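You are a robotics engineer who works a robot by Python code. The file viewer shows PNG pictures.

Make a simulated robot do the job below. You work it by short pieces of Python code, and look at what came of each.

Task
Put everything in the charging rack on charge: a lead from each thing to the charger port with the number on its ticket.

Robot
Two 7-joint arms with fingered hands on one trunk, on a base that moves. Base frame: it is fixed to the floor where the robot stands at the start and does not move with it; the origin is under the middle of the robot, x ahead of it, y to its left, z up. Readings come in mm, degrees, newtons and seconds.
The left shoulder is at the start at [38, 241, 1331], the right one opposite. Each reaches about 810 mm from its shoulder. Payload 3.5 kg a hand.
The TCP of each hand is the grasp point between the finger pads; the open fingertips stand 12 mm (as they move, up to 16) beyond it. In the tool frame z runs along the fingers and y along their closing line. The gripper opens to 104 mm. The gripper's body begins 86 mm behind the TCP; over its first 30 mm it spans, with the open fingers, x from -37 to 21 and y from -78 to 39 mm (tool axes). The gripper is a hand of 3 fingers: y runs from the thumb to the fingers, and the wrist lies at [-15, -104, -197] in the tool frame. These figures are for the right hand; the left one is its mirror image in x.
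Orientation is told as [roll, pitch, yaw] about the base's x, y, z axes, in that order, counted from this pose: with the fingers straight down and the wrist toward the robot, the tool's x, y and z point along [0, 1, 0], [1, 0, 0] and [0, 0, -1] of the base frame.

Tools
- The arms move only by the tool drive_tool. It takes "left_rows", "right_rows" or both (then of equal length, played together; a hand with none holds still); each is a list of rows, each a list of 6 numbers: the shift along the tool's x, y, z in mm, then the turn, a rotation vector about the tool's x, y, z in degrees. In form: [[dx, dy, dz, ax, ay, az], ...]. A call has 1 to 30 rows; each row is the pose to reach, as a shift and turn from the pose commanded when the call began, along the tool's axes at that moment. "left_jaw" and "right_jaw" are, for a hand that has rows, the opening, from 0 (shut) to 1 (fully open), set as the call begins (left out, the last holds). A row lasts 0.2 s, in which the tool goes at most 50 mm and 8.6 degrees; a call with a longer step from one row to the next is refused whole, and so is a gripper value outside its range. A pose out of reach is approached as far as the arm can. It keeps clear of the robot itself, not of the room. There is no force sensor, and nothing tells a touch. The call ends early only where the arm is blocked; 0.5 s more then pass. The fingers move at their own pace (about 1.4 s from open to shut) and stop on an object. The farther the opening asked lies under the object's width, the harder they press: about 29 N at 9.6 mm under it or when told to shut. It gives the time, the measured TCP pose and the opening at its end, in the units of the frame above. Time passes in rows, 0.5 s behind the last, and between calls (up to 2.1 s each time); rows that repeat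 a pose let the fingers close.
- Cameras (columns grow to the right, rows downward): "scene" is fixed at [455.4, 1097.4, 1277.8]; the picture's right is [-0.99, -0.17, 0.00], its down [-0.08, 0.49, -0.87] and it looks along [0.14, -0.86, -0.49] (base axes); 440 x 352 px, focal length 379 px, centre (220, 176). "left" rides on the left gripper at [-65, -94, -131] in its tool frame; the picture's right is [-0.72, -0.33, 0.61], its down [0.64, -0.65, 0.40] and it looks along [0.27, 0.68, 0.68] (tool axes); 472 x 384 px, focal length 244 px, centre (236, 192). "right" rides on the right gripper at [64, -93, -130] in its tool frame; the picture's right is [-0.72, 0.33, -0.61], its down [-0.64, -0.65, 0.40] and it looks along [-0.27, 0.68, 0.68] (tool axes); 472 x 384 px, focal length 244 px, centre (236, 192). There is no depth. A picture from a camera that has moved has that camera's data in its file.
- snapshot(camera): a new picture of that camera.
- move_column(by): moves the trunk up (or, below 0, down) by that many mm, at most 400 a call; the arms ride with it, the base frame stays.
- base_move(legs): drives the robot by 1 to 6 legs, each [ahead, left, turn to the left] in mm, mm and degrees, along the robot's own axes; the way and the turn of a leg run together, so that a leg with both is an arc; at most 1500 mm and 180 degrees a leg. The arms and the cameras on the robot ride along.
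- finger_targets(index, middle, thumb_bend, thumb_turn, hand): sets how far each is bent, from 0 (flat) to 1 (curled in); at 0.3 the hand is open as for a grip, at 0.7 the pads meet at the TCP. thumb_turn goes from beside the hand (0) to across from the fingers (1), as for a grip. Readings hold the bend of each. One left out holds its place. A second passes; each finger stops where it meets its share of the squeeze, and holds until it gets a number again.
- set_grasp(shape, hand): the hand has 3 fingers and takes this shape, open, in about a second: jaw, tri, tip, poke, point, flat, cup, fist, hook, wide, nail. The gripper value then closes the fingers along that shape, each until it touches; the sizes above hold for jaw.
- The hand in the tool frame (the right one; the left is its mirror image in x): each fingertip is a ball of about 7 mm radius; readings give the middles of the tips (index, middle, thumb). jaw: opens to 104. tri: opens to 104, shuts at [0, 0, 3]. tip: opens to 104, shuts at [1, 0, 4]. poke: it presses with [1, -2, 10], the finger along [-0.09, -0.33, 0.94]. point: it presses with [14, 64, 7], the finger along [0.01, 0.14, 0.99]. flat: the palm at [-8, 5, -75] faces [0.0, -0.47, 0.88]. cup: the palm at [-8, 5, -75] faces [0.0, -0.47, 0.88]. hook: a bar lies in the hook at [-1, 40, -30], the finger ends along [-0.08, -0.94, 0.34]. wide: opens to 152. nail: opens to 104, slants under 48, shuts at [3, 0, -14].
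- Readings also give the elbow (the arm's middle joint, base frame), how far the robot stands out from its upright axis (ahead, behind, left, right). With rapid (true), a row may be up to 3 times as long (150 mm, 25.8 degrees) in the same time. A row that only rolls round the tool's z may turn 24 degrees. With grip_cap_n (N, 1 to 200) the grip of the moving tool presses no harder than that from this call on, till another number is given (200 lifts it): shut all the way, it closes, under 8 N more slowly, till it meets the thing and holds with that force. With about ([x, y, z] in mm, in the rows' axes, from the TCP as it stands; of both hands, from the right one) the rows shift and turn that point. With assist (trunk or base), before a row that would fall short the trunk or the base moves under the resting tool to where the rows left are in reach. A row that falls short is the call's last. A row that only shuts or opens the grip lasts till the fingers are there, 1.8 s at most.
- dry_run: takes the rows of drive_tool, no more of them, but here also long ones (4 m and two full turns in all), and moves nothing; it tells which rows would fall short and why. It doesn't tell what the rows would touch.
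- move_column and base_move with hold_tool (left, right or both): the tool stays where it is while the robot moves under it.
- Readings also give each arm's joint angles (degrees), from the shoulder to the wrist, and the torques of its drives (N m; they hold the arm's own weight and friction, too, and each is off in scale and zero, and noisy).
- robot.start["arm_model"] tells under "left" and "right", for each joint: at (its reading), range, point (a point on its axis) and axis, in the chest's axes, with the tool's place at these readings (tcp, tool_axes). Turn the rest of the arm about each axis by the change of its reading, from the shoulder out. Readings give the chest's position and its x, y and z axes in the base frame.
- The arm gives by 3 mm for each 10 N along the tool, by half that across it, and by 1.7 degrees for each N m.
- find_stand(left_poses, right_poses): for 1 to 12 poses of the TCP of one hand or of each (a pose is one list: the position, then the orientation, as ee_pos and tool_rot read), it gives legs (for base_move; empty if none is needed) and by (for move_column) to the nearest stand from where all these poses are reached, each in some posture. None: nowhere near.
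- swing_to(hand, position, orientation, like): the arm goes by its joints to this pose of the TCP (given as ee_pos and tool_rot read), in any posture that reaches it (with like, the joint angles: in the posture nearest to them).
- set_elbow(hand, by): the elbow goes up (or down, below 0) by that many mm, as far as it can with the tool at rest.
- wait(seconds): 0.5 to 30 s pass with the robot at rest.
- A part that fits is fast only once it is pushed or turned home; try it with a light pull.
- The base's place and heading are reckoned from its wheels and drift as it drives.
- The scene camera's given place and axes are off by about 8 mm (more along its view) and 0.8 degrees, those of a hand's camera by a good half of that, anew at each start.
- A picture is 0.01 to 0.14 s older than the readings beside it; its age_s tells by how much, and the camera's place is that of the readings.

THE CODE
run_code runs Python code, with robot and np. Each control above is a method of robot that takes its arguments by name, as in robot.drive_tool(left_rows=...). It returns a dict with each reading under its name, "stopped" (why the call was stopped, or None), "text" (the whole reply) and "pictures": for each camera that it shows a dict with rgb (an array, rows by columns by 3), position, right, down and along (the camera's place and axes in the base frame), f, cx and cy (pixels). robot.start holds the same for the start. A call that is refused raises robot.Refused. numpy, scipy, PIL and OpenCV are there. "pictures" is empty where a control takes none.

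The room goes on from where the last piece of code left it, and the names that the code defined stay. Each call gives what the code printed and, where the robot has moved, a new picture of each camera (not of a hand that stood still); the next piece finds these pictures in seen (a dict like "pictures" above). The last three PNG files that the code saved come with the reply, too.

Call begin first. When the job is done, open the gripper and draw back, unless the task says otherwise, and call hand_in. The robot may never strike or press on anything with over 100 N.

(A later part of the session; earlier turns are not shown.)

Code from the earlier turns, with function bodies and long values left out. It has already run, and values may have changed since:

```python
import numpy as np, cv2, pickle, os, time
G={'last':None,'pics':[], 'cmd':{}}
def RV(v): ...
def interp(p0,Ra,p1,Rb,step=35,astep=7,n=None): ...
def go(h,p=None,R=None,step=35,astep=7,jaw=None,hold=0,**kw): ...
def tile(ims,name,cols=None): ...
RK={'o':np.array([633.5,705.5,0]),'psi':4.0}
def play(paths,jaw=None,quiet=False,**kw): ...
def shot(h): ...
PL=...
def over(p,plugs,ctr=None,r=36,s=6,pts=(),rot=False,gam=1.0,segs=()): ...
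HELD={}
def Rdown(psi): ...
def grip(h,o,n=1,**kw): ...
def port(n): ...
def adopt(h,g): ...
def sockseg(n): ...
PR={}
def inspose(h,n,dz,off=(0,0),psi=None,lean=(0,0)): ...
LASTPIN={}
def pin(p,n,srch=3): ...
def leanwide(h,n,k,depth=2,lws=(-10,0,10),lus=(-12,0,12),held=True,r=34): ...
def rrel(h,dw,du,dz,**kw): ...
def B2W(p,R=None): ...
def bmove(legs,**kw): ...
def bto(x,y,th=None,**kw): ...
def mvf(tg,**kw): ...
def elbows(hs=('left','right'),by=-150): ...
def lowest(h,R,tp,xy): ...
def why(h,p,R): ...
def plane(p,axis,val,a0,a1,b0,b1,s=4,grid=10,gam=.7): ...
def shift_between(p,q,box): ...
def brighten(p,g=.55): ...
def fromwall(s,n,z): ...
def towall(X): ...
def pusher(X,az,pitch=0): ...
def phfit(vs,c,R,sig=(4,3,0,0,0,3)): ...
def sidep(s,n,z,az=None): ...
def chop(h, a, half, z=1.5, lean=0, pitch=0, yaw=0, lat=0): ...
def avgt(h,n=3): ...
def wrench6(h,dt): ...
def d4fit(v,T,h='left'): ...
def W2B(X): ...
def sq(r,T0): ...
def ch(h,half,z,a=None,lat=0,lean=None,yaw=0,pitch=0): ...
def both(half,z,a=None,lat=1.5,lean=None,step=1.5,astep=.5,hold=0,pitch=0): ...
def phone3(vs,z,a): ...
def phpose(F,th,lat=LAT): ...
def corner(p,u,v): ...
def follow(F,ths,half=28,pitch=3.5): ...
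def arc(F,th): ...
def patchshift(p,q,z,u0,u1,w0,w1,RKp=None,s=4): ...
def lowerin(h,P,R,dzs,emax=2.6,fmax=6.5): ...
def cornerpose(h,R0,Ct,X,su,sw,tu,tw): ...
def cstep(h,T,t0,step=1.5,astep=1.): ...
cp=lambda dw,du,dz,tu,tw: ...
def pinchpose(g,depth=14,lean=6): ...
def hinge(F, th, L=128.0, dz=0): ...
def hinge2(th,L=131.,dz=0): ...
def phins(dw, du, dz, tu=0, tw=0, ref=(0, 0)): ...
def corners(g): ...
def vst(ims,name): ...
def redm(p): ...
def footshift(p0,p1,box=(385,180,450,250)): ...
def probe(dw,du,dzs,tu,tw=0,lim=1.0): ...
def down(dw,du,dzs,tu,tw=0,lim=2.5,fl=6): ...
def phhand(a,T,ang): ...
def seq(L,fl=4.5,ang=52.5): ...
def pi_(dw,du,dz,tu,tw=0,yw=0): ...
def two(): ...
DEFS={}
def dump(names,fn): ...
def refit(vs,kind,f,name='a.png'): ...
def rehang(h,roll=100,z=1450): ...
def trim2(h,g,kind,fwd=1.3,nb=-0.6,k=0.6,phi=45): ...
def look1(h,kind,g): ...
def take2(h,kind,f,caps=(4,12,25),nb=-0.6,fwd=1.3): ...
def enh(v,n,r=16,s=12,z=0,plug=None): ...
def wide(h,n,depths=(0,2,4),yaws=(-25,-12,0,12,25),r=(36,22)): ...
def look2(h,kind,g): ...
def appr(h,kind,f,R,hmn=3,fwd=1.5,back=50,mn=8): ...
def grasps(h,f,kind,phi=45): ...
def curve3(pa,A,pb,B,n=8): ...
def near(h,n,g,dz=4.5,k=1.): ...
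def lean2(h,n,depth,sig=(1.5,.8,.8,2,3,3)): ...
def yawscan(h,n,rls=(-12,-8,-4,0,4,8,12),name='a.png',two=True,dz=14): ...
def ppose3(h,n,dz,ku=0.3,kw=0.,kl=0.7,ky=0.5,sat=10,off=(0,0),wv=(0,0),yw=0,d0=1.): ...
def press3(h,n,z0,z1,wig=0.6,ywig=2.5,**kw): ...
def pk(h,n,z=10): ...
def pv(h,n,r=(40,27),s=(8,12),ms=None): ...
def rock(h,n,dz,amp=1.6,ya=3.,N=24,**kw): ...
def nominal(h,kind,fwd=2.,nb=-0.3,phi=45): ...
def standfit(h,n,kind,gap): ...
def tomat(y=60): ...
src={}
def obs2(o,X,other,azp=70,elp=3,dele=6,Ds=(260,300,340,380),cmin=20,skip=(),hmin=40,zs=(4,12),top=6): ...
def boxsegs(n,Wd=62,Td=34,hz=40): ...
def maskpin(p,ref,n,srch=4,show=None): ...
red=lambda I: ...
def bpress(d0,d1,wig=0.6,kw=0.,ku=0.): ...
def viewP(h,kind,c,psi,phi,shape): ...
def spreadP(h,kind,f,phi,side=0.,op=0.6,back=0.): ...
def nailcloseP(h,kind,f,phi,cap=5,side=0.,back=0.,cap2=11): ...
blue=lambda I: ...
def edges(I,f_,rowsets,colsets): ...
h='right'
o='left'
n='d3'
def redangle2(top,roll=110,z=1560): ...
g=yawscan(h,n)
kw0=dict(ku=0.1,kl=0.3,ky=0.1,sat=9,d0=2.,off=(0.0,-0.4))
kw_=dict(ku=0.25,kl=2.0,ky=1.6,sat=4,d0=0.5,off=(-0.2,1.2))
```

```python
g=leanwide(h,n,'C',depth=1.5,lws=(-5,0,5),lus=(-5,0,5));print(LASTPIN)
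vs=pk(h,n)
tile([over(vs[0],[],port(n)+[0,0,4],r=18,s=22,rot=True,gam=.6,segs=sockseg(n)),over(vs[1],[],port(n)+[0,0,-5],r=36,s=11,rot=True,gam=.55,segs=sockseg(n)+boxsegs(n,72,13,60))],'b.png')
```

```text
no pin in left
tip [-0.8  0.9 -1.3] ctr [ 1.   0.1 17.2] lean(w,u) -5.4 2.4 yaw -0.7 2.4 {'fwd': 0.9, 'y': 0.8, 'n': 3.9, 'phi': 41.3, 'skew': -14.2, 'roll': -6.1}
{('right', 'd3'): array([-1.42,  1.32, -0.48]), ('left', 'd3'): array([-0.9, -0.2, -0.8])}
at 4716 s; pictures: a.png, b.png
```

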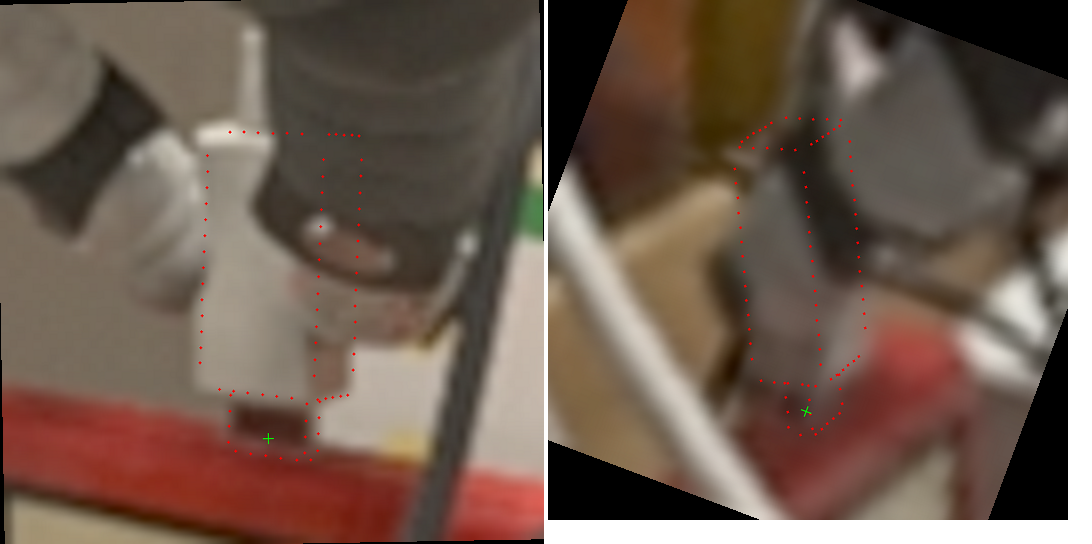

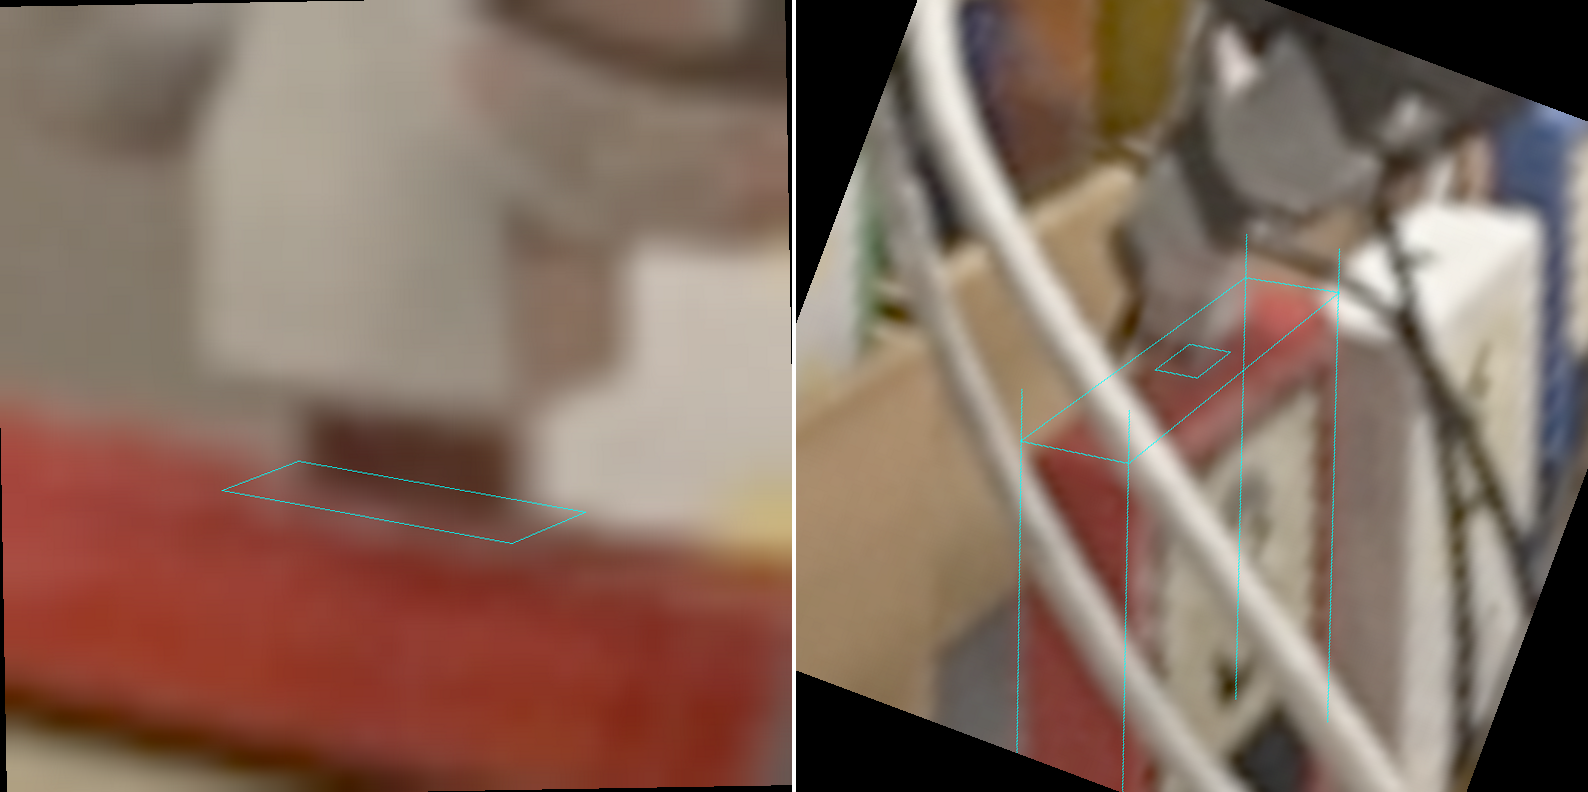

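```python
play({h:interp(*G['cmd'][h],*ppose3(h,n,-4.3,**kw_),0.7,1.2)})
grip(h,0.0,n=3,grip_cap_n=3);print(G['last'][h+'_fingertips'][0::2])
kw_=dict(ku=0.25,kl=0.7,ky=0.4,sat=9,d0=1.5,off=(-0.2,0.6))
play({h:interp(*G['cmd'][h],*ppose3(h,n,-3.6,**kw_),0.7,1.2)});print(G['last'][h+'_fingertips'][0::2])
vs=[pin(shot(q),n) for q in (h,o)];vs=pv(h,n,r=(30,20),s=(10,15))
```

```text
[[0.6, 9.1, 4.9], [-2.3, -13.5, 2.5]]
[[0.6, 9.1, 4.9], [-2.4, -13.9, 3.8]]
no pin in left
at 4720 s; pictures: scene, right, a.png
```

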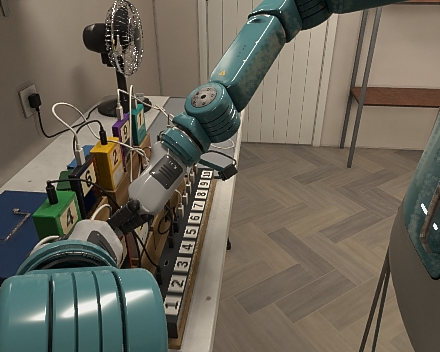

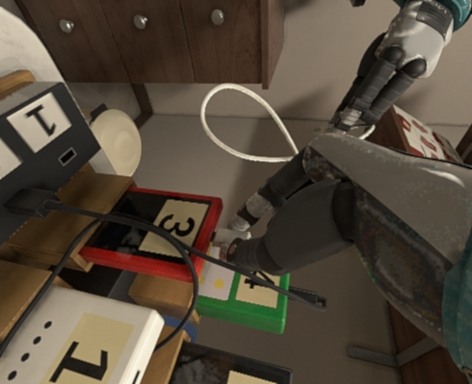

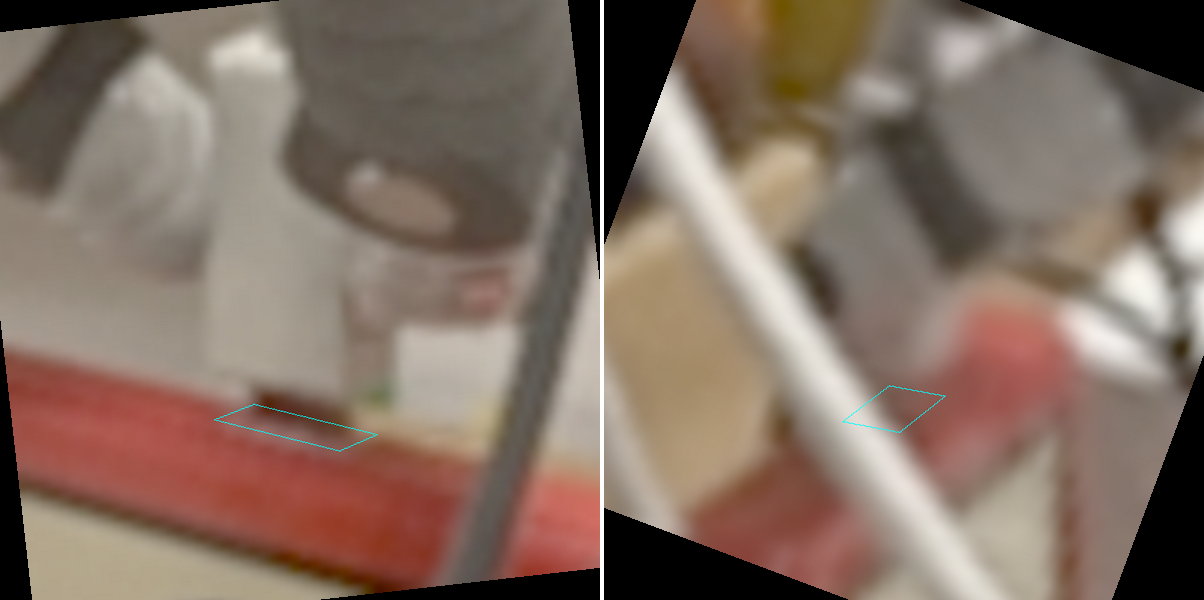

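```python
grip(h,0.0,n=2,grip_cap_n=1);print(G['last'][h+'_fingertips'][0::2])
p0,Rc=G['cmd'][h]
play({h:[(p0+[0,0,0.8],Rc),(p0+[0,0,1.6],Rc),(p0+[0,0,1.6],Rc)]});print(G['last'][h+'_fingertips'][0::2])
vs=pv(h,n,r=(30,20),s=(10,15))
```

```text
[[0.6, 9.1, 4.9], [-2.4, -13.9, 3.8]]
[[0.6, 9.1, 4.9], [-1.1, -15.0, 3.6]]
at 4721 s; pictures: scene, a.png
```

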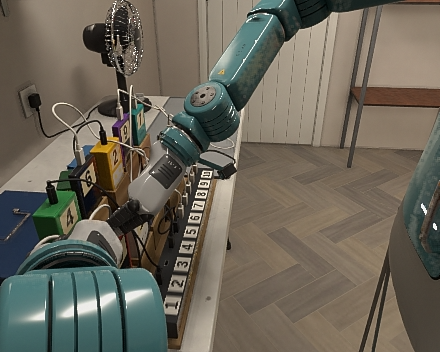

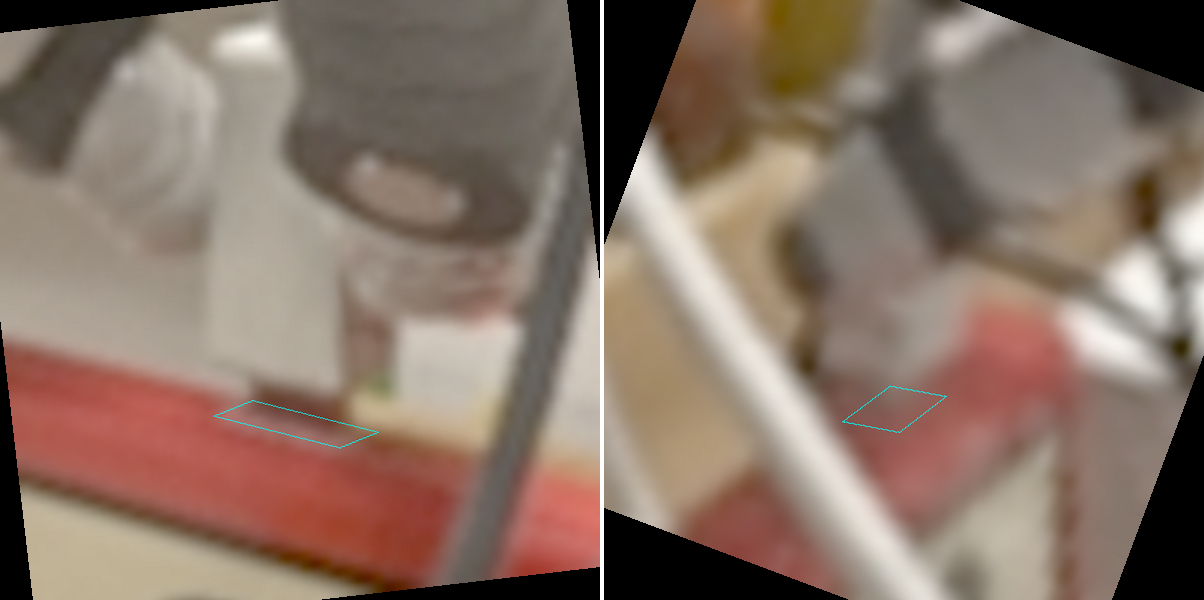

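```python
for cap in (12,28): grip(h,0.0,grip_cap_n=cap)
print(G['last'][h+'_fingertips'][0::2])
p0,Rc=G['cmd'][h]
Rp=Rdown(RK['psi']);Rp=Rp if (Rp[:,1]@Rc[:,1])>0 else Rp@RV([180,0,0])
adopt(h,(port(n)+[0,0,PL['C']['L']/2+4.0],Rp));print(G['cmd'][h][0]-inspose(h,n,-2.2)[0])
PR['t0']=np.array(G['last'][h+'_joint torques'])
kw_=dict(ku=0.25,kl=0.55,ky=0.3,sat=9,d0=2.5)
press3(h,n,-2.2,-7.5,ywig=2.,wig=0.6,**kw_);vs=pv(h,n,r=(30,20),s=(10,15))
```

```text
[[7.3, -24.3, -11.1], [-5.6, 10.2, -6.3]]
[ 0. -0. -0.]
dz -7.5 err [ 0.2 -1.  -0.7] F [ 1.  2. -0.] [[6.8, -20.0, -7.0], [-3.8, 11.9, -6.4]]
at 4727 s; pictures: scene, right, a.png
```

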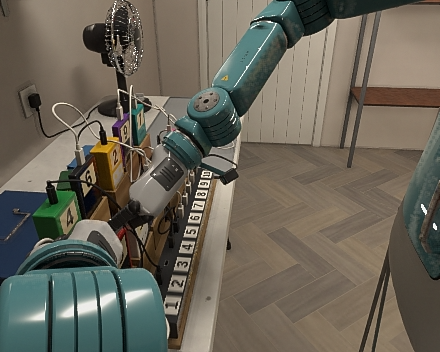

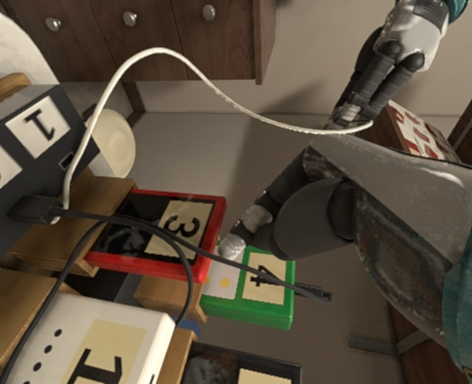

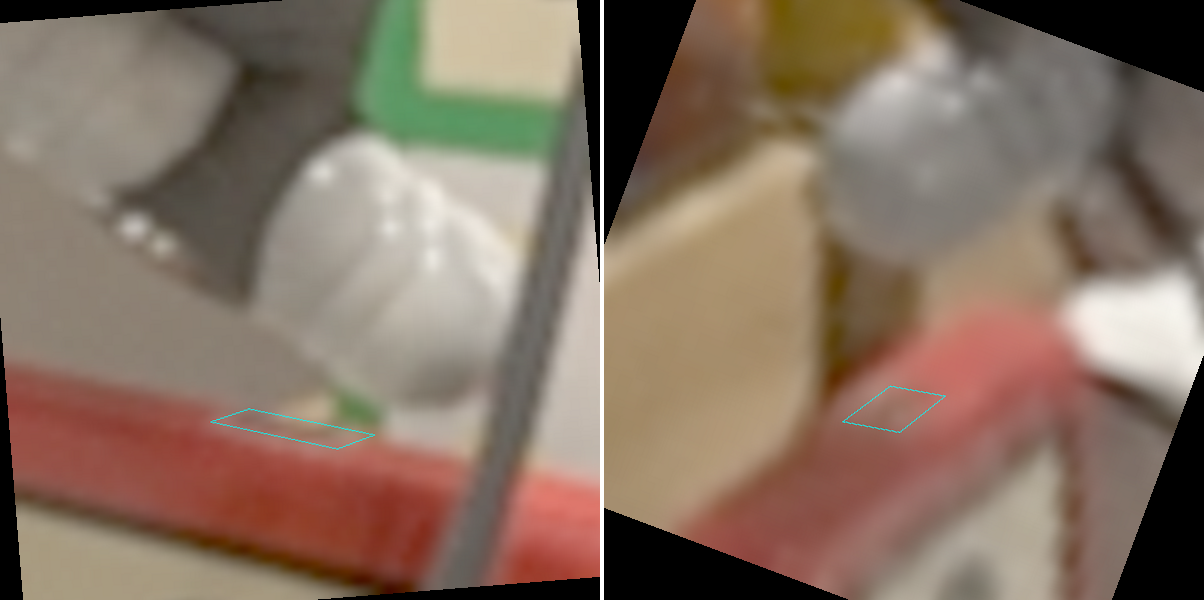

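```python
import time
print(HELD.keys(), G['contact'])
r=robot.wait(seconds=0.5)
print(r['text'][:1500])
print([k for k in DEFS.keys()])
```

```text
dict_keys(['left', 'right']) {'left': False, 'right': True}
time: 4727.3
left_ee_pos: [595.2, 928.7, 1000.9]
left_tool_rot: [59.7, 0.3, -92.6]
left_opening: 4.0
left_shape: tip
left_bend: [0.65, 1.0, 0.67, 1.0]
left_fingertips: [[-0.7, 11.5, 4.9], [9.6, -2.8, -57.7], [1.3, -13.6, 2.7]]
left_joint angles: [28.9, 62.0, -48.1, 121.4, 42.7, -21.8, -54.2]
left_joint torques: [7.07, 6.08, 5.96, 2.56, 0.04, 0.78, 0.05]
left_elbow: [237.0, 1234.5, 1144.0]
right_ee_pos: [623.6, 757.4, 919.1]
right_tool_rot: [-44.4, -7.1, 98.4]
right_opening: 0.1
right_shape: tip
right_bend: [0.78, 0.99, 0.86, 1.0]
right_fingertips: [[6.5, -20.1, -8.3], [-9.3, -0.9, -56.7], [-3.8, 11.9, -6.4]]
right_joint angles: [79.9, 24.4, -114.4, 91.6, -10.7, -13.4, 39.4]
right_joint torques: [12.2, 0.24, 5.92, 1.25, -0.13, 0.01, 0.06]
right_elbow: [420.2, 395.7, 1199.4]
trunk travel left (down, up): [-377.0, 377.0]
robot x, y, heading: [106.6, 737.3, -0.4]
stands out: [529.0, 240.0, 571.0, 414.0]
chest position: [131.0, 739.2, 1282.1]
chest axes: [[0.9972, -0.0069, -0.0743], [0.007, 1.0, 0.0], [0.0743, -0.0005, 0.9972]]
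['upd', 'pose', 'sync', 'rv', 'RV', 'unit', 'interp', 'torows', 'play', 'go', 'rel', 'stat', 'snap', 'base', 'column', 'swing', 'fk', 'chest', 'ortho', 'zoom', 'tile', 'look', 'RB', 'hdir', 'Rins', 'Rpick', 'ik', 'iks', 'handpts', 'torack', 'fromrack', 'clear', 'hh', 'safe', 'camR', 'patch', 'templ', 'detect', 'avgpose', 'withcam', 'bestpose', 'shot', 'mark', 'meas', 'fuse', 'boxedges', 'cyledges', 'plugedges', 'hidden', 'samples', 'grads', 'edgescore', 'fitplug', 'Rflat', 'azim', 'upright', 'over', 'Rz', 'chest_at', 'qmargin', 'bestq', 'base_to', 'dryrows', 'mv', 'W8', 'Rdown', 'heldw', 'grip', 'graspR', 'graspP', 'fithang', 'viewpose', 'lowtip', 'locate', 'inhand', 'port', 'reloc', 'refit', 'tippos', 'inspose', 'los', 'obspose', 'pin', 'measure', 'adopt', 'wrench', 'push', 'fingersph', 'occl', 'fitheld', 'sockfit', 'sockseg', 'rackpts', 'facegrid', 'warp', 'hp', 'ncc', 'ticket', 'pinto', 'boxlos', 'ownfit', 'stand_for', 'views', 'showviews', 'frame', 'fitclick', 'peek2', 'pickview', 'pickclose', 'nailview', 'nailclose', 'approach', 'closeon', 'TOP', 'swap', 'letgo', 'trim', 'level', 'torackbase', 'turn', 'options', 'survey', 'align', 'press', 'release', 'savest', 'seated', 'unflip', 'lowview', 'frontpatch', 'tipview', 'spread', 'hoist', 'upimg', 'upz', 'nailapp', 'chk', 'rackover', 'lowobs', 'showm', 'hoverport', 'peek3', 'wpress', 'park', 'gopick', 'autoturn', 'flip', 'take', 'gripok', 'hoverdev', 'centre', 'redangle', 'lean', 'ppose', 'press2', 'leanwide', 'rrel', 'finish', 'B2W', 'bmove', 'bto', 'mvf', 'elbows', 'plane', 'fromwall', 'towall', 'pusher', 'phfit', 'd4fit', 'chop', 'cornerpose', 'cstep']
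at 4727 s; pictures: scene
```

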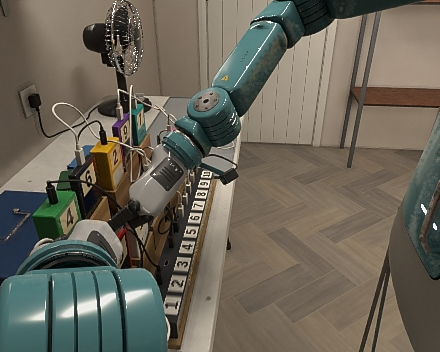

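```python
import inspect,os
import ast, glob
files=['/workdir/lib.py']+[f'/workdir/lib{i}.py' for i in range(2,34)]
latest={}
for f in files:
    s=open(f).read()
    try: t=ast.parse(s)
    except Exception as e: print(f,e); continue
    for nd in t.body:
        if isinstance(nd,ast.FunctionDef): latest[nd.name]=(f,ast.get_source_segment(s,nd))
names=['mv','go','rel','grip','redangle2','rehang','take2','look1','look2','appr','trim2','grasps','closeon','level','flip','fitclick','showviews','hoist','gopick','viewP','nailclose','tipview','spread','tomat','torackbase']
def S(nm):
    a=src.get(nm); b=latest.get(nm)
    return (b[1] if b else (a if a else f'# {nm}: none'))
out='\n'.join(S(n_) for n_ in names)
open('/workdir/v1.txt','w').write(out[:15500]); open('/workdir/v2.txt','w').write(out[15500:31000])
names2=['hoverdev','hoverport','adopt','inspose','yawscan','ppose3','press3','pk','pv','rock','finish','nominal','standfit','obs2','measure','pin','maskpin','reloc','W8','wrench','gripok','lowview','frontpatch','seated','rackover','shot','release','rrel']
out2='\n'.join(S(n_) for n_ in names2)
open('/workdir/v3.txt','w').write(out2[:15500]); open('/workdir/v4.txt','w').write(out2[15500:31000])
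print(len(out),len(out2))
print([n_ for n_ in names+names2 if n_ not in latest and n_ not in src])
print([n_ for n_ in names+names2 if n_ in latest and n_ in src and latest[n_][1].strip()!=src[n_].strip()])
```

```text
9111 10828
['redangle2', 'tomat', 'obs2', 'maskpin']
[]
at 4727 s; pictures: none, as the robot has not moved
```

View /workdir/v1.txt

```text
     1	def mv(tg,step=30,astep=6,mn=12,hmn=25,jaw=None,skip=(),check=True,**kw):
     2	    """tg: {hand:(p,R)} or {hand:[(p,R),...]}; checked, simultaneous move"""
     3	    W={h:(list(v) if isinstance(v,list) else [v]) for h,v in tg.items()};paths={h:[] for h in W};cur={h:G['cmd'][h] for h in W}
     4	    for i in range(max(len(v) for v in W.values())):
     5	        nx={}
     6	        for h,v in W.items():
     7	            p,R=v[min(i,len(v)-1)];nx[h]=(cur[h][0] if p is None else np.asarray(p,float),cur[h][1] if R is None else R)
     8	        n=max(len(interp(*cur[h],*nx[h],step,astep)) for h in W)
     9	        for h in W: paths[h]+=interp(*cur[h],*nx[h],n=n)
    10	        cur=nx
    11	    if check:
    12	        for h,pa in paths.items():
    13	            c=min((clear(h,a,b,skip) for a,b in pa),key=lambda t:t[0])
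    14	            if c[0]<mn and c[0]<clear(h,*G['cmd'][h],skip)[0]-1: raise Exception('clearance %s %s'%(h,c))
    15	        n=len(list(paths.values())[0]);A=paths.get('left',[G['cmd']['left']]*n);B=paths.get('right',[G['cmd']['right']]*n)
    16	        d=min(hh(*a,*b) for a,b in zip(A,B))
    17	        if d<hmn and d<hh(*G['cmd']['left'],*G['cmd']['right'])-1: raise Exception('hands %.0f'%d)
    18	        t=dryrows(paths)
    19	        if t: raise Exception('dry: '+t)
    20	    return play(paths,jaw,**kw)
    21	def go(h,p=None,R=None,step=35,astep=7,jaw=None,hold=0,**kw):
    22	    p0,Ra=G['cmd'][h]
    23	    p=p0 if p is None else np.asarray(p,float); R=Ra if R is None else R
    24	    path=interp(p0,Ra,p,R,step,astep)+[(p,R)]*hold
    25	    return play({h:path},None if jaw is None else {h:jaw},**kw)
    26	def rel(h,d,**kw): return go(h,G['cmd'][h][0]+np.asarray(d,float),**kw)
    27	def grip(h,o,n=1,**kw):
    28	    c=G['cmd'][h]; return play({h:[c]*n},{h:o},**kw)
    29	# redangle2: none
    30	def rehang(h,roll=100,z=1450):
    31	    o=OT[h];s=SG[h];Y=np.array([0,1.,0]);Z=np.array([0,0,1.]);T=TOP(h,0,roll,z);c0=T[0]*[1,1,0]
    32	    mv({h:[(c0-s*150*Y+1250*Z,Rpick(h,s*100,45)),(c0-s*80*Y+(z-80)*Z,rpy2R([s*85,0,0])),T],o:[(c0+s*170*Y+[-50,0,1090],None),(c0+s*170*Y+[-70,0,z-420],Rins(o,45,0))]},step=14)
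    33	    W8(7);vs=views(o,T[0]-[0,0,515],(-s*35,0,s*32),up_=55);showviews(vs,r=42,s=6);return vs
    34	def take2(h,kind,f,caps=(4,12,25),nb=-0.6,fwd=1.3):
    35	    HK[h]=kind;g,I=approach(h,kind,f,'tip',45);trim2(h,g,kind,fwd,nb);g,I1=look1(h,kind,g);trim2(h,g,kind,fwd,nb,k=.3);I2=closeon(h,kind,g,caps);tile([I,I1,I2],'a.png')
    36	def look1(h,kind,g):
    37	    W8(1);a=shot(h);g=fitplug([a],kind,g[0],g[1],[1.2,1.2,1.0,3*(kind!='B'),2,2],20);print('seen',inhand(h,a['T'],g[0],g[1]),g[2]);return g,over(a,[(kind,g[0],g[1])],r=32,s=5,gam=.8)
    38	def look2(h,kind,g):
    39	    W8(1);vs=[shot(h),shot(OT[h])];k=kind!='B';g1=fitplug(vs[:1],kind,g[0],g[1],[1.2,1.2,1.0,3*k,2,2],14);g=fitplug(vs,kind,g[0],g[1],[1.2,1.2,1.0,3*k,2,2],14)
    40	    print('one',inhand(h,vs[0]['T'],g1[0],g1[1]),g1[2]);print('two',inhand(h,vs[0]['T'],g[0],g[1]),g[2]);return g,[over(a,[(kind,g[0],g[1])],r=30,s=5,gam=.6) for a in vs]
    41	def appr(h,kind,f,R,hmn=3,fwd=1.5,back=50,mn=8):
    42	    HK[h]=kind;p=f[0]-fwd*f[1][:,0]-R@PAD[h];n=unit(R[:,2]-f[1][:,0]*(f[1][:,0]@R[:,2]))
    43	    mv({h:(p-back*n,R)},step=14,skip=LOOPS,hmn=hmn,mn=mn,jaw={h:(PL[kind]['W']+17)/104},grip_cap_n=200);mv({h:(p,R)},step=8,skip=LOOPS,hmn=hmn,mn=mn)
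    44	    return look2(h,kind,f)
    45	def trim2(h,g,kind,fwd=1.3,nb=-0.6,k=0.6,phi=45):
    46	    p0,Ra=G['cmd'][h];Rn=graspR(h,g[1],phi,Ra,kind);R=Ra@RV(k*rv(Ra.T@Rn));a=g[1][:,0];n=unit(R[:,2]-a*(a@R[:,2]))
    47	    go(h,g[0]-fwd*a-nb*n-R@PAD[h],R,step=3)
    48	def grasps(h,f,kind,phi=45):
    49	    L=[]
    50	    for k in (1,-1):
    51	        R=RB(h,f[1][:,0],k*f[1][:,1],phi);q,e=ik(h,f[0],R,margin=3);d=hh(f[0],R,*G['cmd']['right']) if h=='left' else hh(*G['cmd']['left'],f[0],R)
    52	        print(k,R2rpy(R).round(),'z',R[:,2].round(2),'ik',round(e,1),round(qmargin(h,q)),'clr',clear(h,f[0],R,LOOPS),'hh',round(d));L.append(R)
    53	    return L
    54	def closeon(h,kind,g,caps=(5,200)):
    55	    T=G['cmd'][h];HELD[h]=(kind,T[1].T@(g[0]-T[0]),T[1].T@g[1])
    56	    for cap in caps: grip(h,0.0,grip_cap_n=cap);W8(.5)
    57	    v=ownfit(h,(1.5,.5,1,2,2,3));print(G['last'][h+'_opening'],G['last'][h+'_fingertips'])
    58	    return over(v,[heldw(h,v['T'])],r=32,s=5,gam=.8)
    59	def level(top,dz=0):
    60	    o=top;h=OT[o];s=SG[h];b=G['last']['robot x, y, heading'];c0=np.array([b[0]+525,b[1],dz]);Y=np.array([0,1.,0]);Z=np.array([0,0,1.])
    61	    mv({h:[(c0-s*50*Y+950*Z,Rins(h,45,0)),(c0-s*130*Y+1000*Z,None),(c0-s*140*Y+1050*Z,None),(c0-s*140*Y+1070*Z,Rins(h,45,4))],
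    62	        o:[(c0+s*110*Y+1370*Z,rpy2R([-s*85,0,0])),(c0+s*170*Y+1220*Z,Rpick(o,-s*100,45)),(c0+s*170*Y+1110*Z,Rpick(o,-s*150,45)),(c0+s*140*Y+1070*Z,Rins(o,45,4))]},step=22)
    63	def flip(h,roll=110,zl=915):
    64	    o=OT[h];swap(h,roll=roll,lowphi=10,zl=zl);I=chk(h);ft=G['last'][h+'_fingertips'];sep=ft[0][1]-ft[2][1];I.save('b.png')
    65	    if sep<17: raise Exception('grip lost')
    66	    letgo(o);W8(5);s=SG[o];vs=views(o,TOP(h)[0]-[0,0,520],(s*35,-s*30),up_=55);showviews(vs,r=60,s=4);return vs
    67	def fitclick(vs,kind,rear,front,name='a.png'):
    68	    A,e1=tri([(p,*u) for p,u in zip(vs,rear)]);B,e2=tri([(p,*u) for p,u in zip(vs,front)]);k=0 if kind=='B' else 1
    69	    res=[fitplug(vs,kind,(A+B)/2,frame(B-A,r),[1.5,1.2,1.2,12*k,5,5],10,pw=0.02) for r in (range(0,180,30) if k else [0,0])]
    70	    c,R,sc=max(res,key=lambda r:r[2]);f=fitplug(vs,kind,c,R,[1,1,1,6*k,3,3],14,pw=0.01)
    71	    n=f[1][:,2]*np.sign(f[1][0,2]);print(kind,'L %.1f'%np.linalg.norm(B-A),e1,e2,'c',f[0],'axis',f[1][:,0],'az %.0f'%azim(n),[float(r[2]) for r in res],f[2])
    72	    if name: tile([over(p,[(kind,f[0],f[1])],r=26,s=6) for p in vs],name)
    73	    return f
    74	def showviews(vs,r=55,s=4):
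    75	    tile([zoom(p,190 if p['cam']=='right' else 282,275,r,s,ticks=10,gam=.8) for p in vs],'a.png')
    76	def hoist(h,by=None,pause=None):
    77	    o=OT[h];s=SG[h];p,R=G['cmd'][h];b=G['last']['robot x, y, heading']
    78	    mv({h:([min(p[0],770)-10,p[1],930],Rpick(h,s*90,25))},step=15,mn=0)
    79	    ty=(p[1] if by is None else by)+s*30
    80	    base_to(160,ty,hold_tool=h);T=TOP(h)
    81	    if G['last'][o+'_shape']!='tip': upd(robot.set_grasp(shape='tip',hand=o))
    82	    mv({o:[(T[0]*[1,1,0]+[-30,s*280,1060],Rpick(o,-s*150,45)),(T[0]*[1,1,0]+[-70,s*170,980],Rins(o,45,0))],h:[(T[0]*[1,1,0]+[40,0,1100],rpy2R([s*60,0,-s*10])),(T[0]*[1,1,0]+[25,0,1250],rpy2R([s*85,0,0]))]},step=22,jaw={o:0.06})
    83	    mv({h:T},step=10);W8(7);print('top open',G['last'][h+'_opening'],G['last'][h+'_fingertips'][0::2])
    84	    return views(o,T[0]-[0,0,522],(-s*35,s*30),up_=55)
    85	def gopick(h,kind,xy,psi,**kw):
    86	    o=OT[h];c=np.array([xy[0],xy[1],MATZ+4]);R=Rpick(h,psi,0);b=stand_for(h,c,R,**kw)
    87	    bb=G['last']['robot x, y, heading']
    88	    mv({o:park(o,1130),h:(np.array([bb[0]+480,bb[1]-SG[h]*110,1090]),Rpick(h,psi,10))},step=25)
    89	    base_to(*b);unflip(h)
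    90	def viewP(h,kind,c,psi,phi,shape):
    91	    c=np.array([c[0],c[1],MATZ+PL[kind]['T']/2]);R=Rpick(h,psi,phi);nail=shape=='nail'
    92	    if G['last'][h+'_shape']!=shape: upd(robot.set_grasp(shape=shape,hand=h))
    93	    pre=[(c+[0,0,110]-30*hdir(psi),R)] if G['cmd'][h][0][2]>MATZ+130 else []
    94	    mv({h:pre+[(c+[0,0,28 if nail else 40]-(25 if nail else 30)*hdir(psi),R)]},jaw={h:(PL[kind]['W']+(10 if nail else 6))/104},mn=5,grip_cap_n=200,step=20);v=shot(h)
    95	    f=fitplug([v],kind,c,Rflat(psi),[3,3,0,0,0,6],40);print('plug',f[0],round(azim(f[1][:,0]),1),f[2]);return f,v
    96	def nailclose(h,kind,f,cap=5,side=0.,back=0.,z=0.):
    97	    psi=azim(f[1][:,0]);R=Rpick(h,psi,0);c=f[0]-back*f[1][:,0]+side*f[1][:,1];c[2]=MATZ+z;tg=c-R@np.array([SG[h]*2.5,-.5,-7.])
    98	    mv({h:(tg+[0,0,20],R)},mn=-20,step=10);go(h,tg+[0,0,4],R,step=4)
    99	    G['contact'][h]=True;t0=np.array(G['last'][h+'_joint torques'])
   100	    for dz in (-1,-2.3,-3.6,-4.9):
   101	        r=go(h,tg+[0,0,dz],R,step=1.5);F=wrench(h,np.array(r[h+'_joint torques'])-t0)
   102	        if F[2]>3.5 or (G['meas'][h][0]-G['cmd'][h][0])[2]>2: break
   103	    print('touch',dz,'err',(G['meas'][h][0]-G['cmd'][h][0]).round(1),'F',F.round(0));v0=shot(h)
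   104	    r=grip(h,0.0,grip_cap_n=cap);r=rel(h,[0,0,32-dz],step=8);G['contact'][h]=False;grip(h,0.0,grip_cap_n=13);v=shot(h)
   105	    g=fitplug([v],kind,f[0]+[0,0,31],f[1],[1.5,.6,2,6*(kind!='B'),5,5],20);print('in hand',(v['T'][1].T@(g[0]-v['T'][0])).round(1),(v['T'][1].T@g[1])[:,0].round(2),g[2],G['last'][h+'_fingertips'][0::2])
   106	    return [over(v0,[(kind,f[0],f[1])],r=32,s=5,gam=.7),over(v,[(kind,g[0],g[1])],r=32,s=5,gam=.7)]
   107	def tipview(h,kind,c,psi):
   108	    c=np.array([c[0],c[1],MATZ+PL[kind]['T']/2]);R=Rpick(h,psi,0)
   109	    if G['last'][h+'_shape']!='tip': upd(robot.set_grasp(shape='tip',hand=h))
   110	    mv({h:[(c+[0,0,120],R),(c+[0,0,40]-35*hdir(psi),R)]},jaw={h:(PL[kind]['W']+6)/104},mn=5,grip_cap_n=200);v=shot(h)
   111	    f=fitplug([v],kind,c,Rflat(psi),[3,3,0,0,0,6],40);print('plug',f[0],round(azim(f[1][:,0]),1),f[2]);return f,v
   112	def spread(h,kind,f,side=0.,op=0.78,back=0.):
   113	    psi=azim(f[1][:,0]);R=Rpick(h,psi,0);c=f[0]+side*f[1][:,1]-back*f[1][:,0];c[2]=MATZ+12.5
   114	    mv({h:(c+[0,0,20],R)},mn=-20,step=10);G['contact'][h]=True;r=go(h,c,R,step=3);print('err',(G['meas'][h][0]-G['cmd'][h][0]).round(1))
   115	    for o in np.arange(0.36,op+.01,0.14): grip(h,o)
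   116	    rel(h,[0,0,40],step=10);G['contact'][h]=False
   117	# tomat: none
   118	def torackbase(y,x=120,srch=20):
   119	    b=G['last']['robot x, y, heading'];base_to(70,b[1]);base_to(70,y);base_to(x,y,hold_tool='both')
   120	    vs=[shot('left'),shot('right')];reloc(vs,srch);print(RK);return vs
```

View /workdir/v3.txt

```text
     1	def hoverdev(h,n,skip=(),azp=70,elp=22,ob=None,dz=8):
     2	    o=OT[h];ps=inspose(h,n,3)
     3	    ob=ob or obspose(o,port(n),ps,azp=azp,elp=elp,cmin=25);print('apart',np.linalg.norm(ob[0]-ps[0]).round())
     4	    mv({h:[(ps[0]+[-15,0,90],ps[1]),(ps[0]+[0,0,25],ps[1])],o:[(ob[0]+[-15,0,70],ob[1]),ob]},step=14,mn=8,skip=skip)
     5	    mv({h:inspose(h,n,dz)},mn=0,step=5,skip=skip);W8(.5)
     6	    g,vs=measure(h,n,sig=(.8,.7,.8,2,2,2));print(inhand(h,vs[0]['T'],g[0],g[1]));return g,vs
     7	def hoverport(h,n,skip=(),azp=60,elp=26,ob=None,z1=22):
     8	    o=OT[h];ps=inspose(h,n,4);w=hdir(RK['psi'])
     9	    ob=ob or obspose(o,port(n),ps,minel=18,maxel=42,azp=azp,elp=elp,cmin=22)
    10	    mv({h:[(ps[0]-60*w+[0,0,60],ps[1]),(ps[0]+[0,0,z1-4],ps[1])],o:[(ob[0]-40*w+[0,0,20],ob[1]),ob]},step=13,mn=3,skip=skip)
    11	    mv({h:inspose(h,n,10)},step=5,check=False);W8(.5)
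    12	    g,vs=measure(h,n,sig=(.8,.7,.8,2,2,2));print(inhand(h,vs[0]['T'],g[0],g[1]));return g
    13	def adopt(h,g):
    14	    t,R=G['cmd'][h];HELD[h]=(HELD[h][0],R.T@(g[0]-t),R.T@g[1])
    15	def inspose(h,n,dz,off=(0,0),psi=None,lean=(0,0)):
    16	    k,c,Rp=HELD[h];ps=RK['psi']+(DPSI[h] if k=='B' else 0) if psi is None else psi;phi=np.degrees(np.arctan2(Rp[2,0],SG[h]*Rp[0,0]))
    17	    Rs=[Rdown(a)@Rp.T for a in (ps,ps+180)];R=min(Rs,key=lambda R:np.linalg.norm(rv(R.T@Rins(h,phi,ps))))
    18	    if k=='B':
    19	        R_=Rins(h,phi,ps);a=R_@Rp[:,0];ax=np.cross(a,[0,0,-1]);R=RV(unit(ax+1e-12)*np.degrees(np.arcsin(np.linalg.norm(ax))))@R_
    20	    R=RV(-lean[0]*hdir(RK['psi']+90)-lean[1]*hdir(RK['psi']))@R
    21	    tip=fromrack(MR[n][0]+off[0],MR[n][1]+off[1],MR[n][2]+dz)
    22	    return tip-R@(c+Rp[:,0]*(PL[k]['L']/2+PL[k]['tl'])),R
    23	def yawscan(h,n,rls=(-12,-8,-4,0,4,8,12),name='a.png',two=True,dz=14):
    24	    vs=[pin(shot(q),n) for q in (h,OT[h])];T=vs[0]['T'];sh=vs[0].get('pinshift',np.zeros(3));T=(T[0]+sh,T[1]);k,c,R=heldw(h,T);Lc=PL[k]['L']/2+PL[k]['tl'];gs=[]
    25	    for rl in rls:
    26	        g=fitheld(vs,h,T,c,R@RV([rl,0,0]),(.9,.8,.9,0.3,2.5,2.5),10);Rr=Rz(-RK['psi'])@g[1];a=Rr[:,0];wd=Rr[:,1]*np.sign(Rr[1,1]);gs.append(g)
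    27	        print(rl,(torack(g[0]+Lc*g[1][:,0])-MR[n]).round(1),'lean %.1f %.1f yaw %.1f'%(np.degrees(a[0]),-np.degrees(a[1]),np.degrees(-wd[0])),g[2])
    28	    s=np.array([g[2] for g in gs]);wt=np.exp((s-s.max())/0.04);g=avgpose([(g[0],g[1]) for g in gs],wt/wt.sum());Rr=Rz(-RK['psi'])@g[1];wd=Rr[:,1]*np.sign(Rr[1,1])
    29	    print('=> tip',(torack(g[0]+Lc*g[1][:,0])-MR[n]).round(1),'yaw %.1f'%np.degrees(-wd[0]),G['last'][h+'_fingertips'][0::2],[v.get('pinshift',np.zeros(1)).round(1).tolist() for v in vs])
    30	    X=(port(n)+g[0])/2
    31	    tile([over(vs[0],[(k,g[0],g[1])],X,r=27,s=11,rot=True,gam=.5,segs=sockseg(n)),over(vs[0],[],X,r=27,s=11,rot=True,gam=.5),over(vs[1],[(k,g[0],g[1])],X,r=18,s=16,rot=True,gam=.5,segs=sockseg(n))],name);return g
    32	def ppose3(h,n,dz,ku=0.3,kw=0.,kl=0.7,ky=0.5,sat=10,off=(0,0),wv=(0,0),yw=0,d0=1.):
    33	    ov=min(max(-dz-d0,0),sat);lu=-SG[h]*kl*ov;k=HELD[h][0];Lc=PL[k]['L']/2+PL[k]['tl']
    34	    return inspose(h,n,dz,np.array([kw*ov,SG[h]*ku*ov+Lc*np.sin(np.radians(lu))])+off+np.array(wv),lean=(0,lu),psi=RK['psi']+yw-SG[h]*ky*ov)
    35	def press3(h,n,z0,z1,wig=0.6,ywig=2.5,**kw):
    36	    G['contact'][h]=True;path=[];k=0;dz=z0
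    37	    if z0>0:
    38	        r=go(h,*inspose(h,n,1.5,kw.get('off',(0,0))),step=1.5);PR['t0']=np.array(r[h+'_joint torques']);dz=1.5
    39	    else: path=interp(*G['cmd'][h],*ppose3(h,n,z0,**kw),0.7,1)
    40	    while dz>z1+1e-6:
    41	        dz=max(dz-0.4,z1);k+=1;w=float(dz<-0.4)
    42	        path.append(ppose3(h,n,dz,wv=w*wig*np.array([np.cos(k*np.pi/3),np.sin(k*np.pi/3)]),yw=w*ywig*np.sin(k*np.pi/4),**kw))
    43	    path+=[ppose3(h,n,z1,**kw)]
    44	    r=play({h:path});print('dz',z1,'err',(G['meas'][h][0]-G['cmd'][h][0]).round(1),'F',wrench(h,np.array(r[h+'_joint torques'])-PR['t0']).round(0),r[h+'_fingertips'][0::2])
    45	def pk(h,n,z=10):
    46	    vs=[shot(q) for q in (h,OT[h])]
    47	    for v in vs: v['position']=v['position']+LASTPIN.get((v['cam'],n),0)
    48	    return vs
    49	def pv(h,n,r=(40,27),s=(8,12),ms=None):
    50	    vs=pk(h,n);ms=ms or [n]
    51	    tile([over(v,[],port(n)+[0,0,10],r=r_,s=s_,rot=True,gam=.5,segs=sum([sockseg(m) for m in ms],[])) for v,r_,s_ in zip(vs,r,s)],'a.png');return vs
    52	def rock(h,n,dz,amp=1.6,ya=3.,N=24,**kw):
    53	    path=[ppose3(h,n,dz,wv=amp*min(1,2.5*min(k,N-k+1)/N)*np.array([np.cos(k*np.pi/4),np.sin(k*np.pi/4)]),yw=ya*np.sin(k*np.pi/2.7)*(k<N),**kw) for k in range(1,N+1)]+[ppose3(h,n,dz,**kw)]
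    54	    r=play({h:path});print('rock',dz,'err',(G['meas'][h][0]-G['cmd'][h][0]).round(1),'F',wrench(h,np.array(r[h+'_joint torques'])-PR['t0']).round(0),r[h+'_fingertips'][0::2])
    55	def finish(h,n,p0,R,d,k,back=65,up_=35):
    56	    go(h,p0+[0,0,-d],R,step=1.5);print('unloaded',(G['meas'][h][0]-G['cmd'][h][0]).round(1))
    57	    grip(h,(PL[k]['W']+10)/104,grip_cap_n=200);G['contact'][h]=False;HELD.pop(h,None);USED.add(n);savest();p1=G['cmd'][h][0];w=hdir(RK['psi'])
    58	    mv({h:[(p1-.42*back*w+[0,0,up_*.45],None),(p1-back*w+[0,0,up_],None)]},step=8,check=False);grip(h,0.06)
    59	    vs=[shot(q) for q in (h,OT[h])];g=seated(n,vs)
    60	    return [over(v,[],port(n)+[0,0,12],r=r,s=s,rot=True,gam=.6) for v,r,s in zip(vs,(30,21),(7,10))]
    61	def nominal(h,kind,fwd=2.,nb=-0.3,phi=45):
    62	    a=np.array([SG[h]*np.cos(np.radians(phi)),0,np.sin(np.radians(phi))]);y=np.array([0,1.,0]);n=np.array([-SG[h]*a[2],0,SG[h]*a[0]])
    63	    HELD[h]=(kind,PAD[h]+fwd*a+nb*n,np.array([a,y,np.cross(a,y)]).T)
    64	def standfit(h,n,kind,gap):
    65	    vs=[pin(shot(q),n) for q in (h,OT[h])];PL['_']=dict(PL[kind],tl=0.02,tw=0.02,tt=0.02);L=PL[kind]['L']/2
    66	    g=fitplug(vs,'_',port(n)+[0,0,L+gap],Rdown(RK['psi']),[1.5,.7,.7,2*(kind!='B'),2.5,2.5],20,pw=0.02);Rr=Rz(-RK['psi'])@g[1];e=torack(g[0])-MR[n]
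    67	    T=(vs[0]['T'][0]+vs[0].get('pinshift',0),vs[0]['T'][1])
    68	    print('ctr',e.round(1),'gap %.1f lean(w,u) %.1f %.1f'%(e[2]-L,np.degrees(Rr[0,0]),-np.degrees(Rr[1,0])),g[2],inhand(h,T,g[0],g[1]))
    69	    tile([over(v,[('_',g[0],g[1])],port(n)+[0,0,14],r=r_,s=s,rot=True,gam=.5,segs=sockseg(n)) for v,r_,s in zip(vs,(36,24),(8,12))],'a.png');return g
    70	# obs2: none
    71	def measure(h,n,name='a.png',obs=True,dopin=True,sig=(1.2,1,1.2,3,4,4),vs=None):
    72	    vs=vs or [shot(h)]+([shot(OT[h])] if obs else [])
    73	    T=vs[0]['T'];k,c,R=heldw(h,T)
    74	    if dopin:
    75	        vs=[pin(p,n) for p in vs];sh=vs[0].get('pinshift',np.zeros(3));c=c+sh;T=(T[0]+sh,T[1])
    76	    g=fitheld(vs,h,T,c,R,sig);tip=g[0]+g[1][:,0]*(PL[k]['L']/2+PL[k]['tl']);e=torack(tip)-MR[n]
    77	    Rr=Rz(-RK['psi'])@g[1];a=Rr[:,0];wd=Rr[:,1]*np.sign(Rr[1,1])
    78	    print(n,'tip(w,u,z)',e.round(2),'pred',(torack(tippos(h))-MR[n]).round(1),'lean(w,u) %.1f %.1f yaw %.1f'%(np.degrees(a[0]),-np.degrees(a[1]),np.degrees(-wd[0])),'sc',g[2],'pins',[v.get('pinshift',np.zeros(1)).round(1).tolist() for v in vs])
    79	    if name: tile([over(v,[(k,g[0],g[1])],port(n)+[0,0,e[2]/2+7],r=25 if v['cam']==h else 17,s=8 if v['cam']==h else 12,rot=True,gam=.75,segs=sockseg(n)) for v in vs],name)
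    80	    return g,vs
    81	def pin(p,n,srch=3):
    82	    q=_pin0(p,n,srch)
    83	    if 'pinshift' in q: LASTPIN[(p['cam'],n)]=q['pinshift'];return q
    84	    if (p['cam'],n) in LASTPIN and 'pinshift' not in p:
    85	        sh=LASTPIN[(p['cam'],n)];q=dict(p);q['position']=p['position']+sh;q['pinshift']=sh
    86	    return q
    87	# maskpin: none
    88	def reloc(views,srch=12,names=None,verbose=True):
    89	    for sr in (srch,4):
    90	        obs=[]
    91	        for p in views:
    92	            for n in (names or MR):
    93	                if n in USED: continue
    94	                d=detect(p,n,port(n),sr)
    95	                if d and d[1]>0.6: obs.append((p,n,d[0],d[2]-port(n)))
    96	        if len(obs)<2: print('reloc: too few',len(obs));return False
    97	        if sr==srch:
    98	            D=np.array([o[3][:2] for o in obs]);cnt=(np.linalg.norm(D[:,None]-D[None],axis=-1)<4).sum(1);m=D[cnt.argmax()];obs=[o for o,d in zip(obs,D) if np.linalg.norm(d-m)<5]
    99	        o0,p0=RK['o'].copy(),RK['psi'];uc=np.mean([MR[o[1]][1] for o in obs])
   100	        def setx(x):
   101	            c=o0-uc*hdir(p0+90)+np.array([x[0],x[1],0]);RK['psi']=p0+x[2];RK['o']=c+uc*hdir(RK['psi']+90);RK['o'][2]=o0[2]+x[3]
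   102	        def res(x):
   103	            setx(x);return np.r_[np.concatenate([proj(p,port(n))-uv for p,n,uv,_ in obs])/0.4,x[0]/15,x[1]/15,x[2]/0.6,RK['o'][2]/0.5]
   104	        s=least_squares(res,np.zeros(4),loss='soft_l1');setx(s.x)
   105	        e=np.linalg.norm(s.fun[:-4].reshape(-1,2),axis=1)*.4
   106	        if verbose: print('reloc n',len(obs),'shift',s.x,'err med/max',np.median(e).round(2),e.max().round(2))
   107	    return True
   108	def W8(s): return upd(robot.wait(seconds=s))
   109	def wrench(h,dt):
   110	    c,C=chest();q=G['last'][h+'_joint angles'];pp,RR,pts,axs=fk(h,q,True)
   111	    J=np.array([np.cross(a,pp-t)/1000 for a,t in zip(axs,pts)]);return -C@np.linalg.lstsq(J,dt,rcond=None)[0]
   112	def gripok():
   113	    for h in HELD:
   114	        ft=G['last'][h+'_fingertips'];print(h,ft[0],ft[2])
   115	        if ft[0][1]-ft[2][1]<(19 if HELD[h][0]!='B' else 17) or abs(ft[0][0]-ft[2][0])>3.6: raise Exception('grip doubtful '+h)
   116	def lowview(h,u,z=800,w=-135,psi=None):
   117	    R=Rins(h,10,RK['psi']-SG[h]*34 if psi is None else psi);cam=fromrack(w,u,z);return cam-R@MOUNT[h][0],R
   118	def frontpatch(p,n,s=8,hu=16,z0=-5,z1=34):
   119	    u=MR[n][1]+np.arange(-hu*s,hu*s)/s;z=MR[n][2]+np.arange(z1*s,z0*s,-1)/s;Z,U=np.meshgrid(z,u,indexing='ij')
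   120	    kind='A' if n[0]=='p' else 'B' if n in ROUND else 'C'
   121	    I=Image.fromarray((255*(np.clip(warp(p,rackpts(np.full_like(U,MR[n][0]-PL[kind]['T']/2),U,Z))[0],0,255)/255)**.7).astype(np.uint8));d=ImageDraw.Draw(I)
   122	    for zz in (0,PL[kind]['L']): d.line([(0,(z1-zz)*s),(18,(z1-zz)*s)],fill=(255,0,0));d.line([(I.width-18,(z1-zz)*s),(I.width,(z1-zz)*s)],fill=(255,0,0))
   123	    d.text((2,2),n,fill=(255,255,0));return I
   124	def seated(n,vs,kind=None):
   125	    kind=kind or ('A' if n[0]=='p' else 'B' if n in ROUND else 'C');PL['_']=dict(PL[kind],tl=0.02,tw=0.02,tt=0.02)
   126	    c=port(n)+[0,0,PL[kind]['L']/2];g=fitplug(vs,'_',c,Rdown(RK['psi']),[1.5,.7,.7,0,1,1],15,pw=0.01)
   127	    e=torack(g[0])-torack(c);print(n,'seat offset (w,u,z)',e.round(1),g[2]);return g
   128	def rackover(p,s=2,gam=.8):
   129	    I=upimg(p,s,gam);d=ImageDraw.Draw(I)
   130	    for n in MR:
   131	        if (port(n)-p['position'])@p['along']>0:
   132	            u,v=proj(p,port(n))*s;d.ellipse([u-2,v-2,u+2,v+2],outline=(0,255,255))
   133	    return I.rotate(-upright(p),Image.BICUBIC)
   134	def shot(h):
   135	    p=snap(h);p['cmd']=G['cmd'][h]
   136	    m=meas(h,dict(G['last'],pictures={h:p}))
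   137	    p['T0']=m if (G['contact'][h] or np.linalg.norm(m[0]-p['cmd'][0])>4) else avgpose([p['cmd'],m],[3,1])
   138	    return withcam(p,*p['T0'],MOUNT[h])
   139	def release(h,n,zn,back=60,up_=25):
   140	    c=G['cmd'][h];t=inspose(h,n,zn);play({h:interp(*c,*t,1.5)});print('unloaded err',(G['meas'][h][0]-G['cmd'][h][0]).round(1))
   141	    grip(h,(PL[HELD[h][0]]['W']+14)/104,grip_cap_n=200);G['contact'][h]=False;HELD.pop(h);USED.add(n);p0=G['cmd'][h][0];w=hdir(RK['psi'])
   142	    mv({h:[(p0-.45*back*w+[0,0,up_*.5],None),(p0-back*w+[0,0,up_],None)]},step=10,check=False);grip(h,0.06);savest();return peek2(h,n)
   143	def rrel(h,dw,du,dz,**kw): return rel(h,dw*hdir(RK['psi'])-du*hdir(RK['psi']+90)+[0,0,dz],**kw)
```

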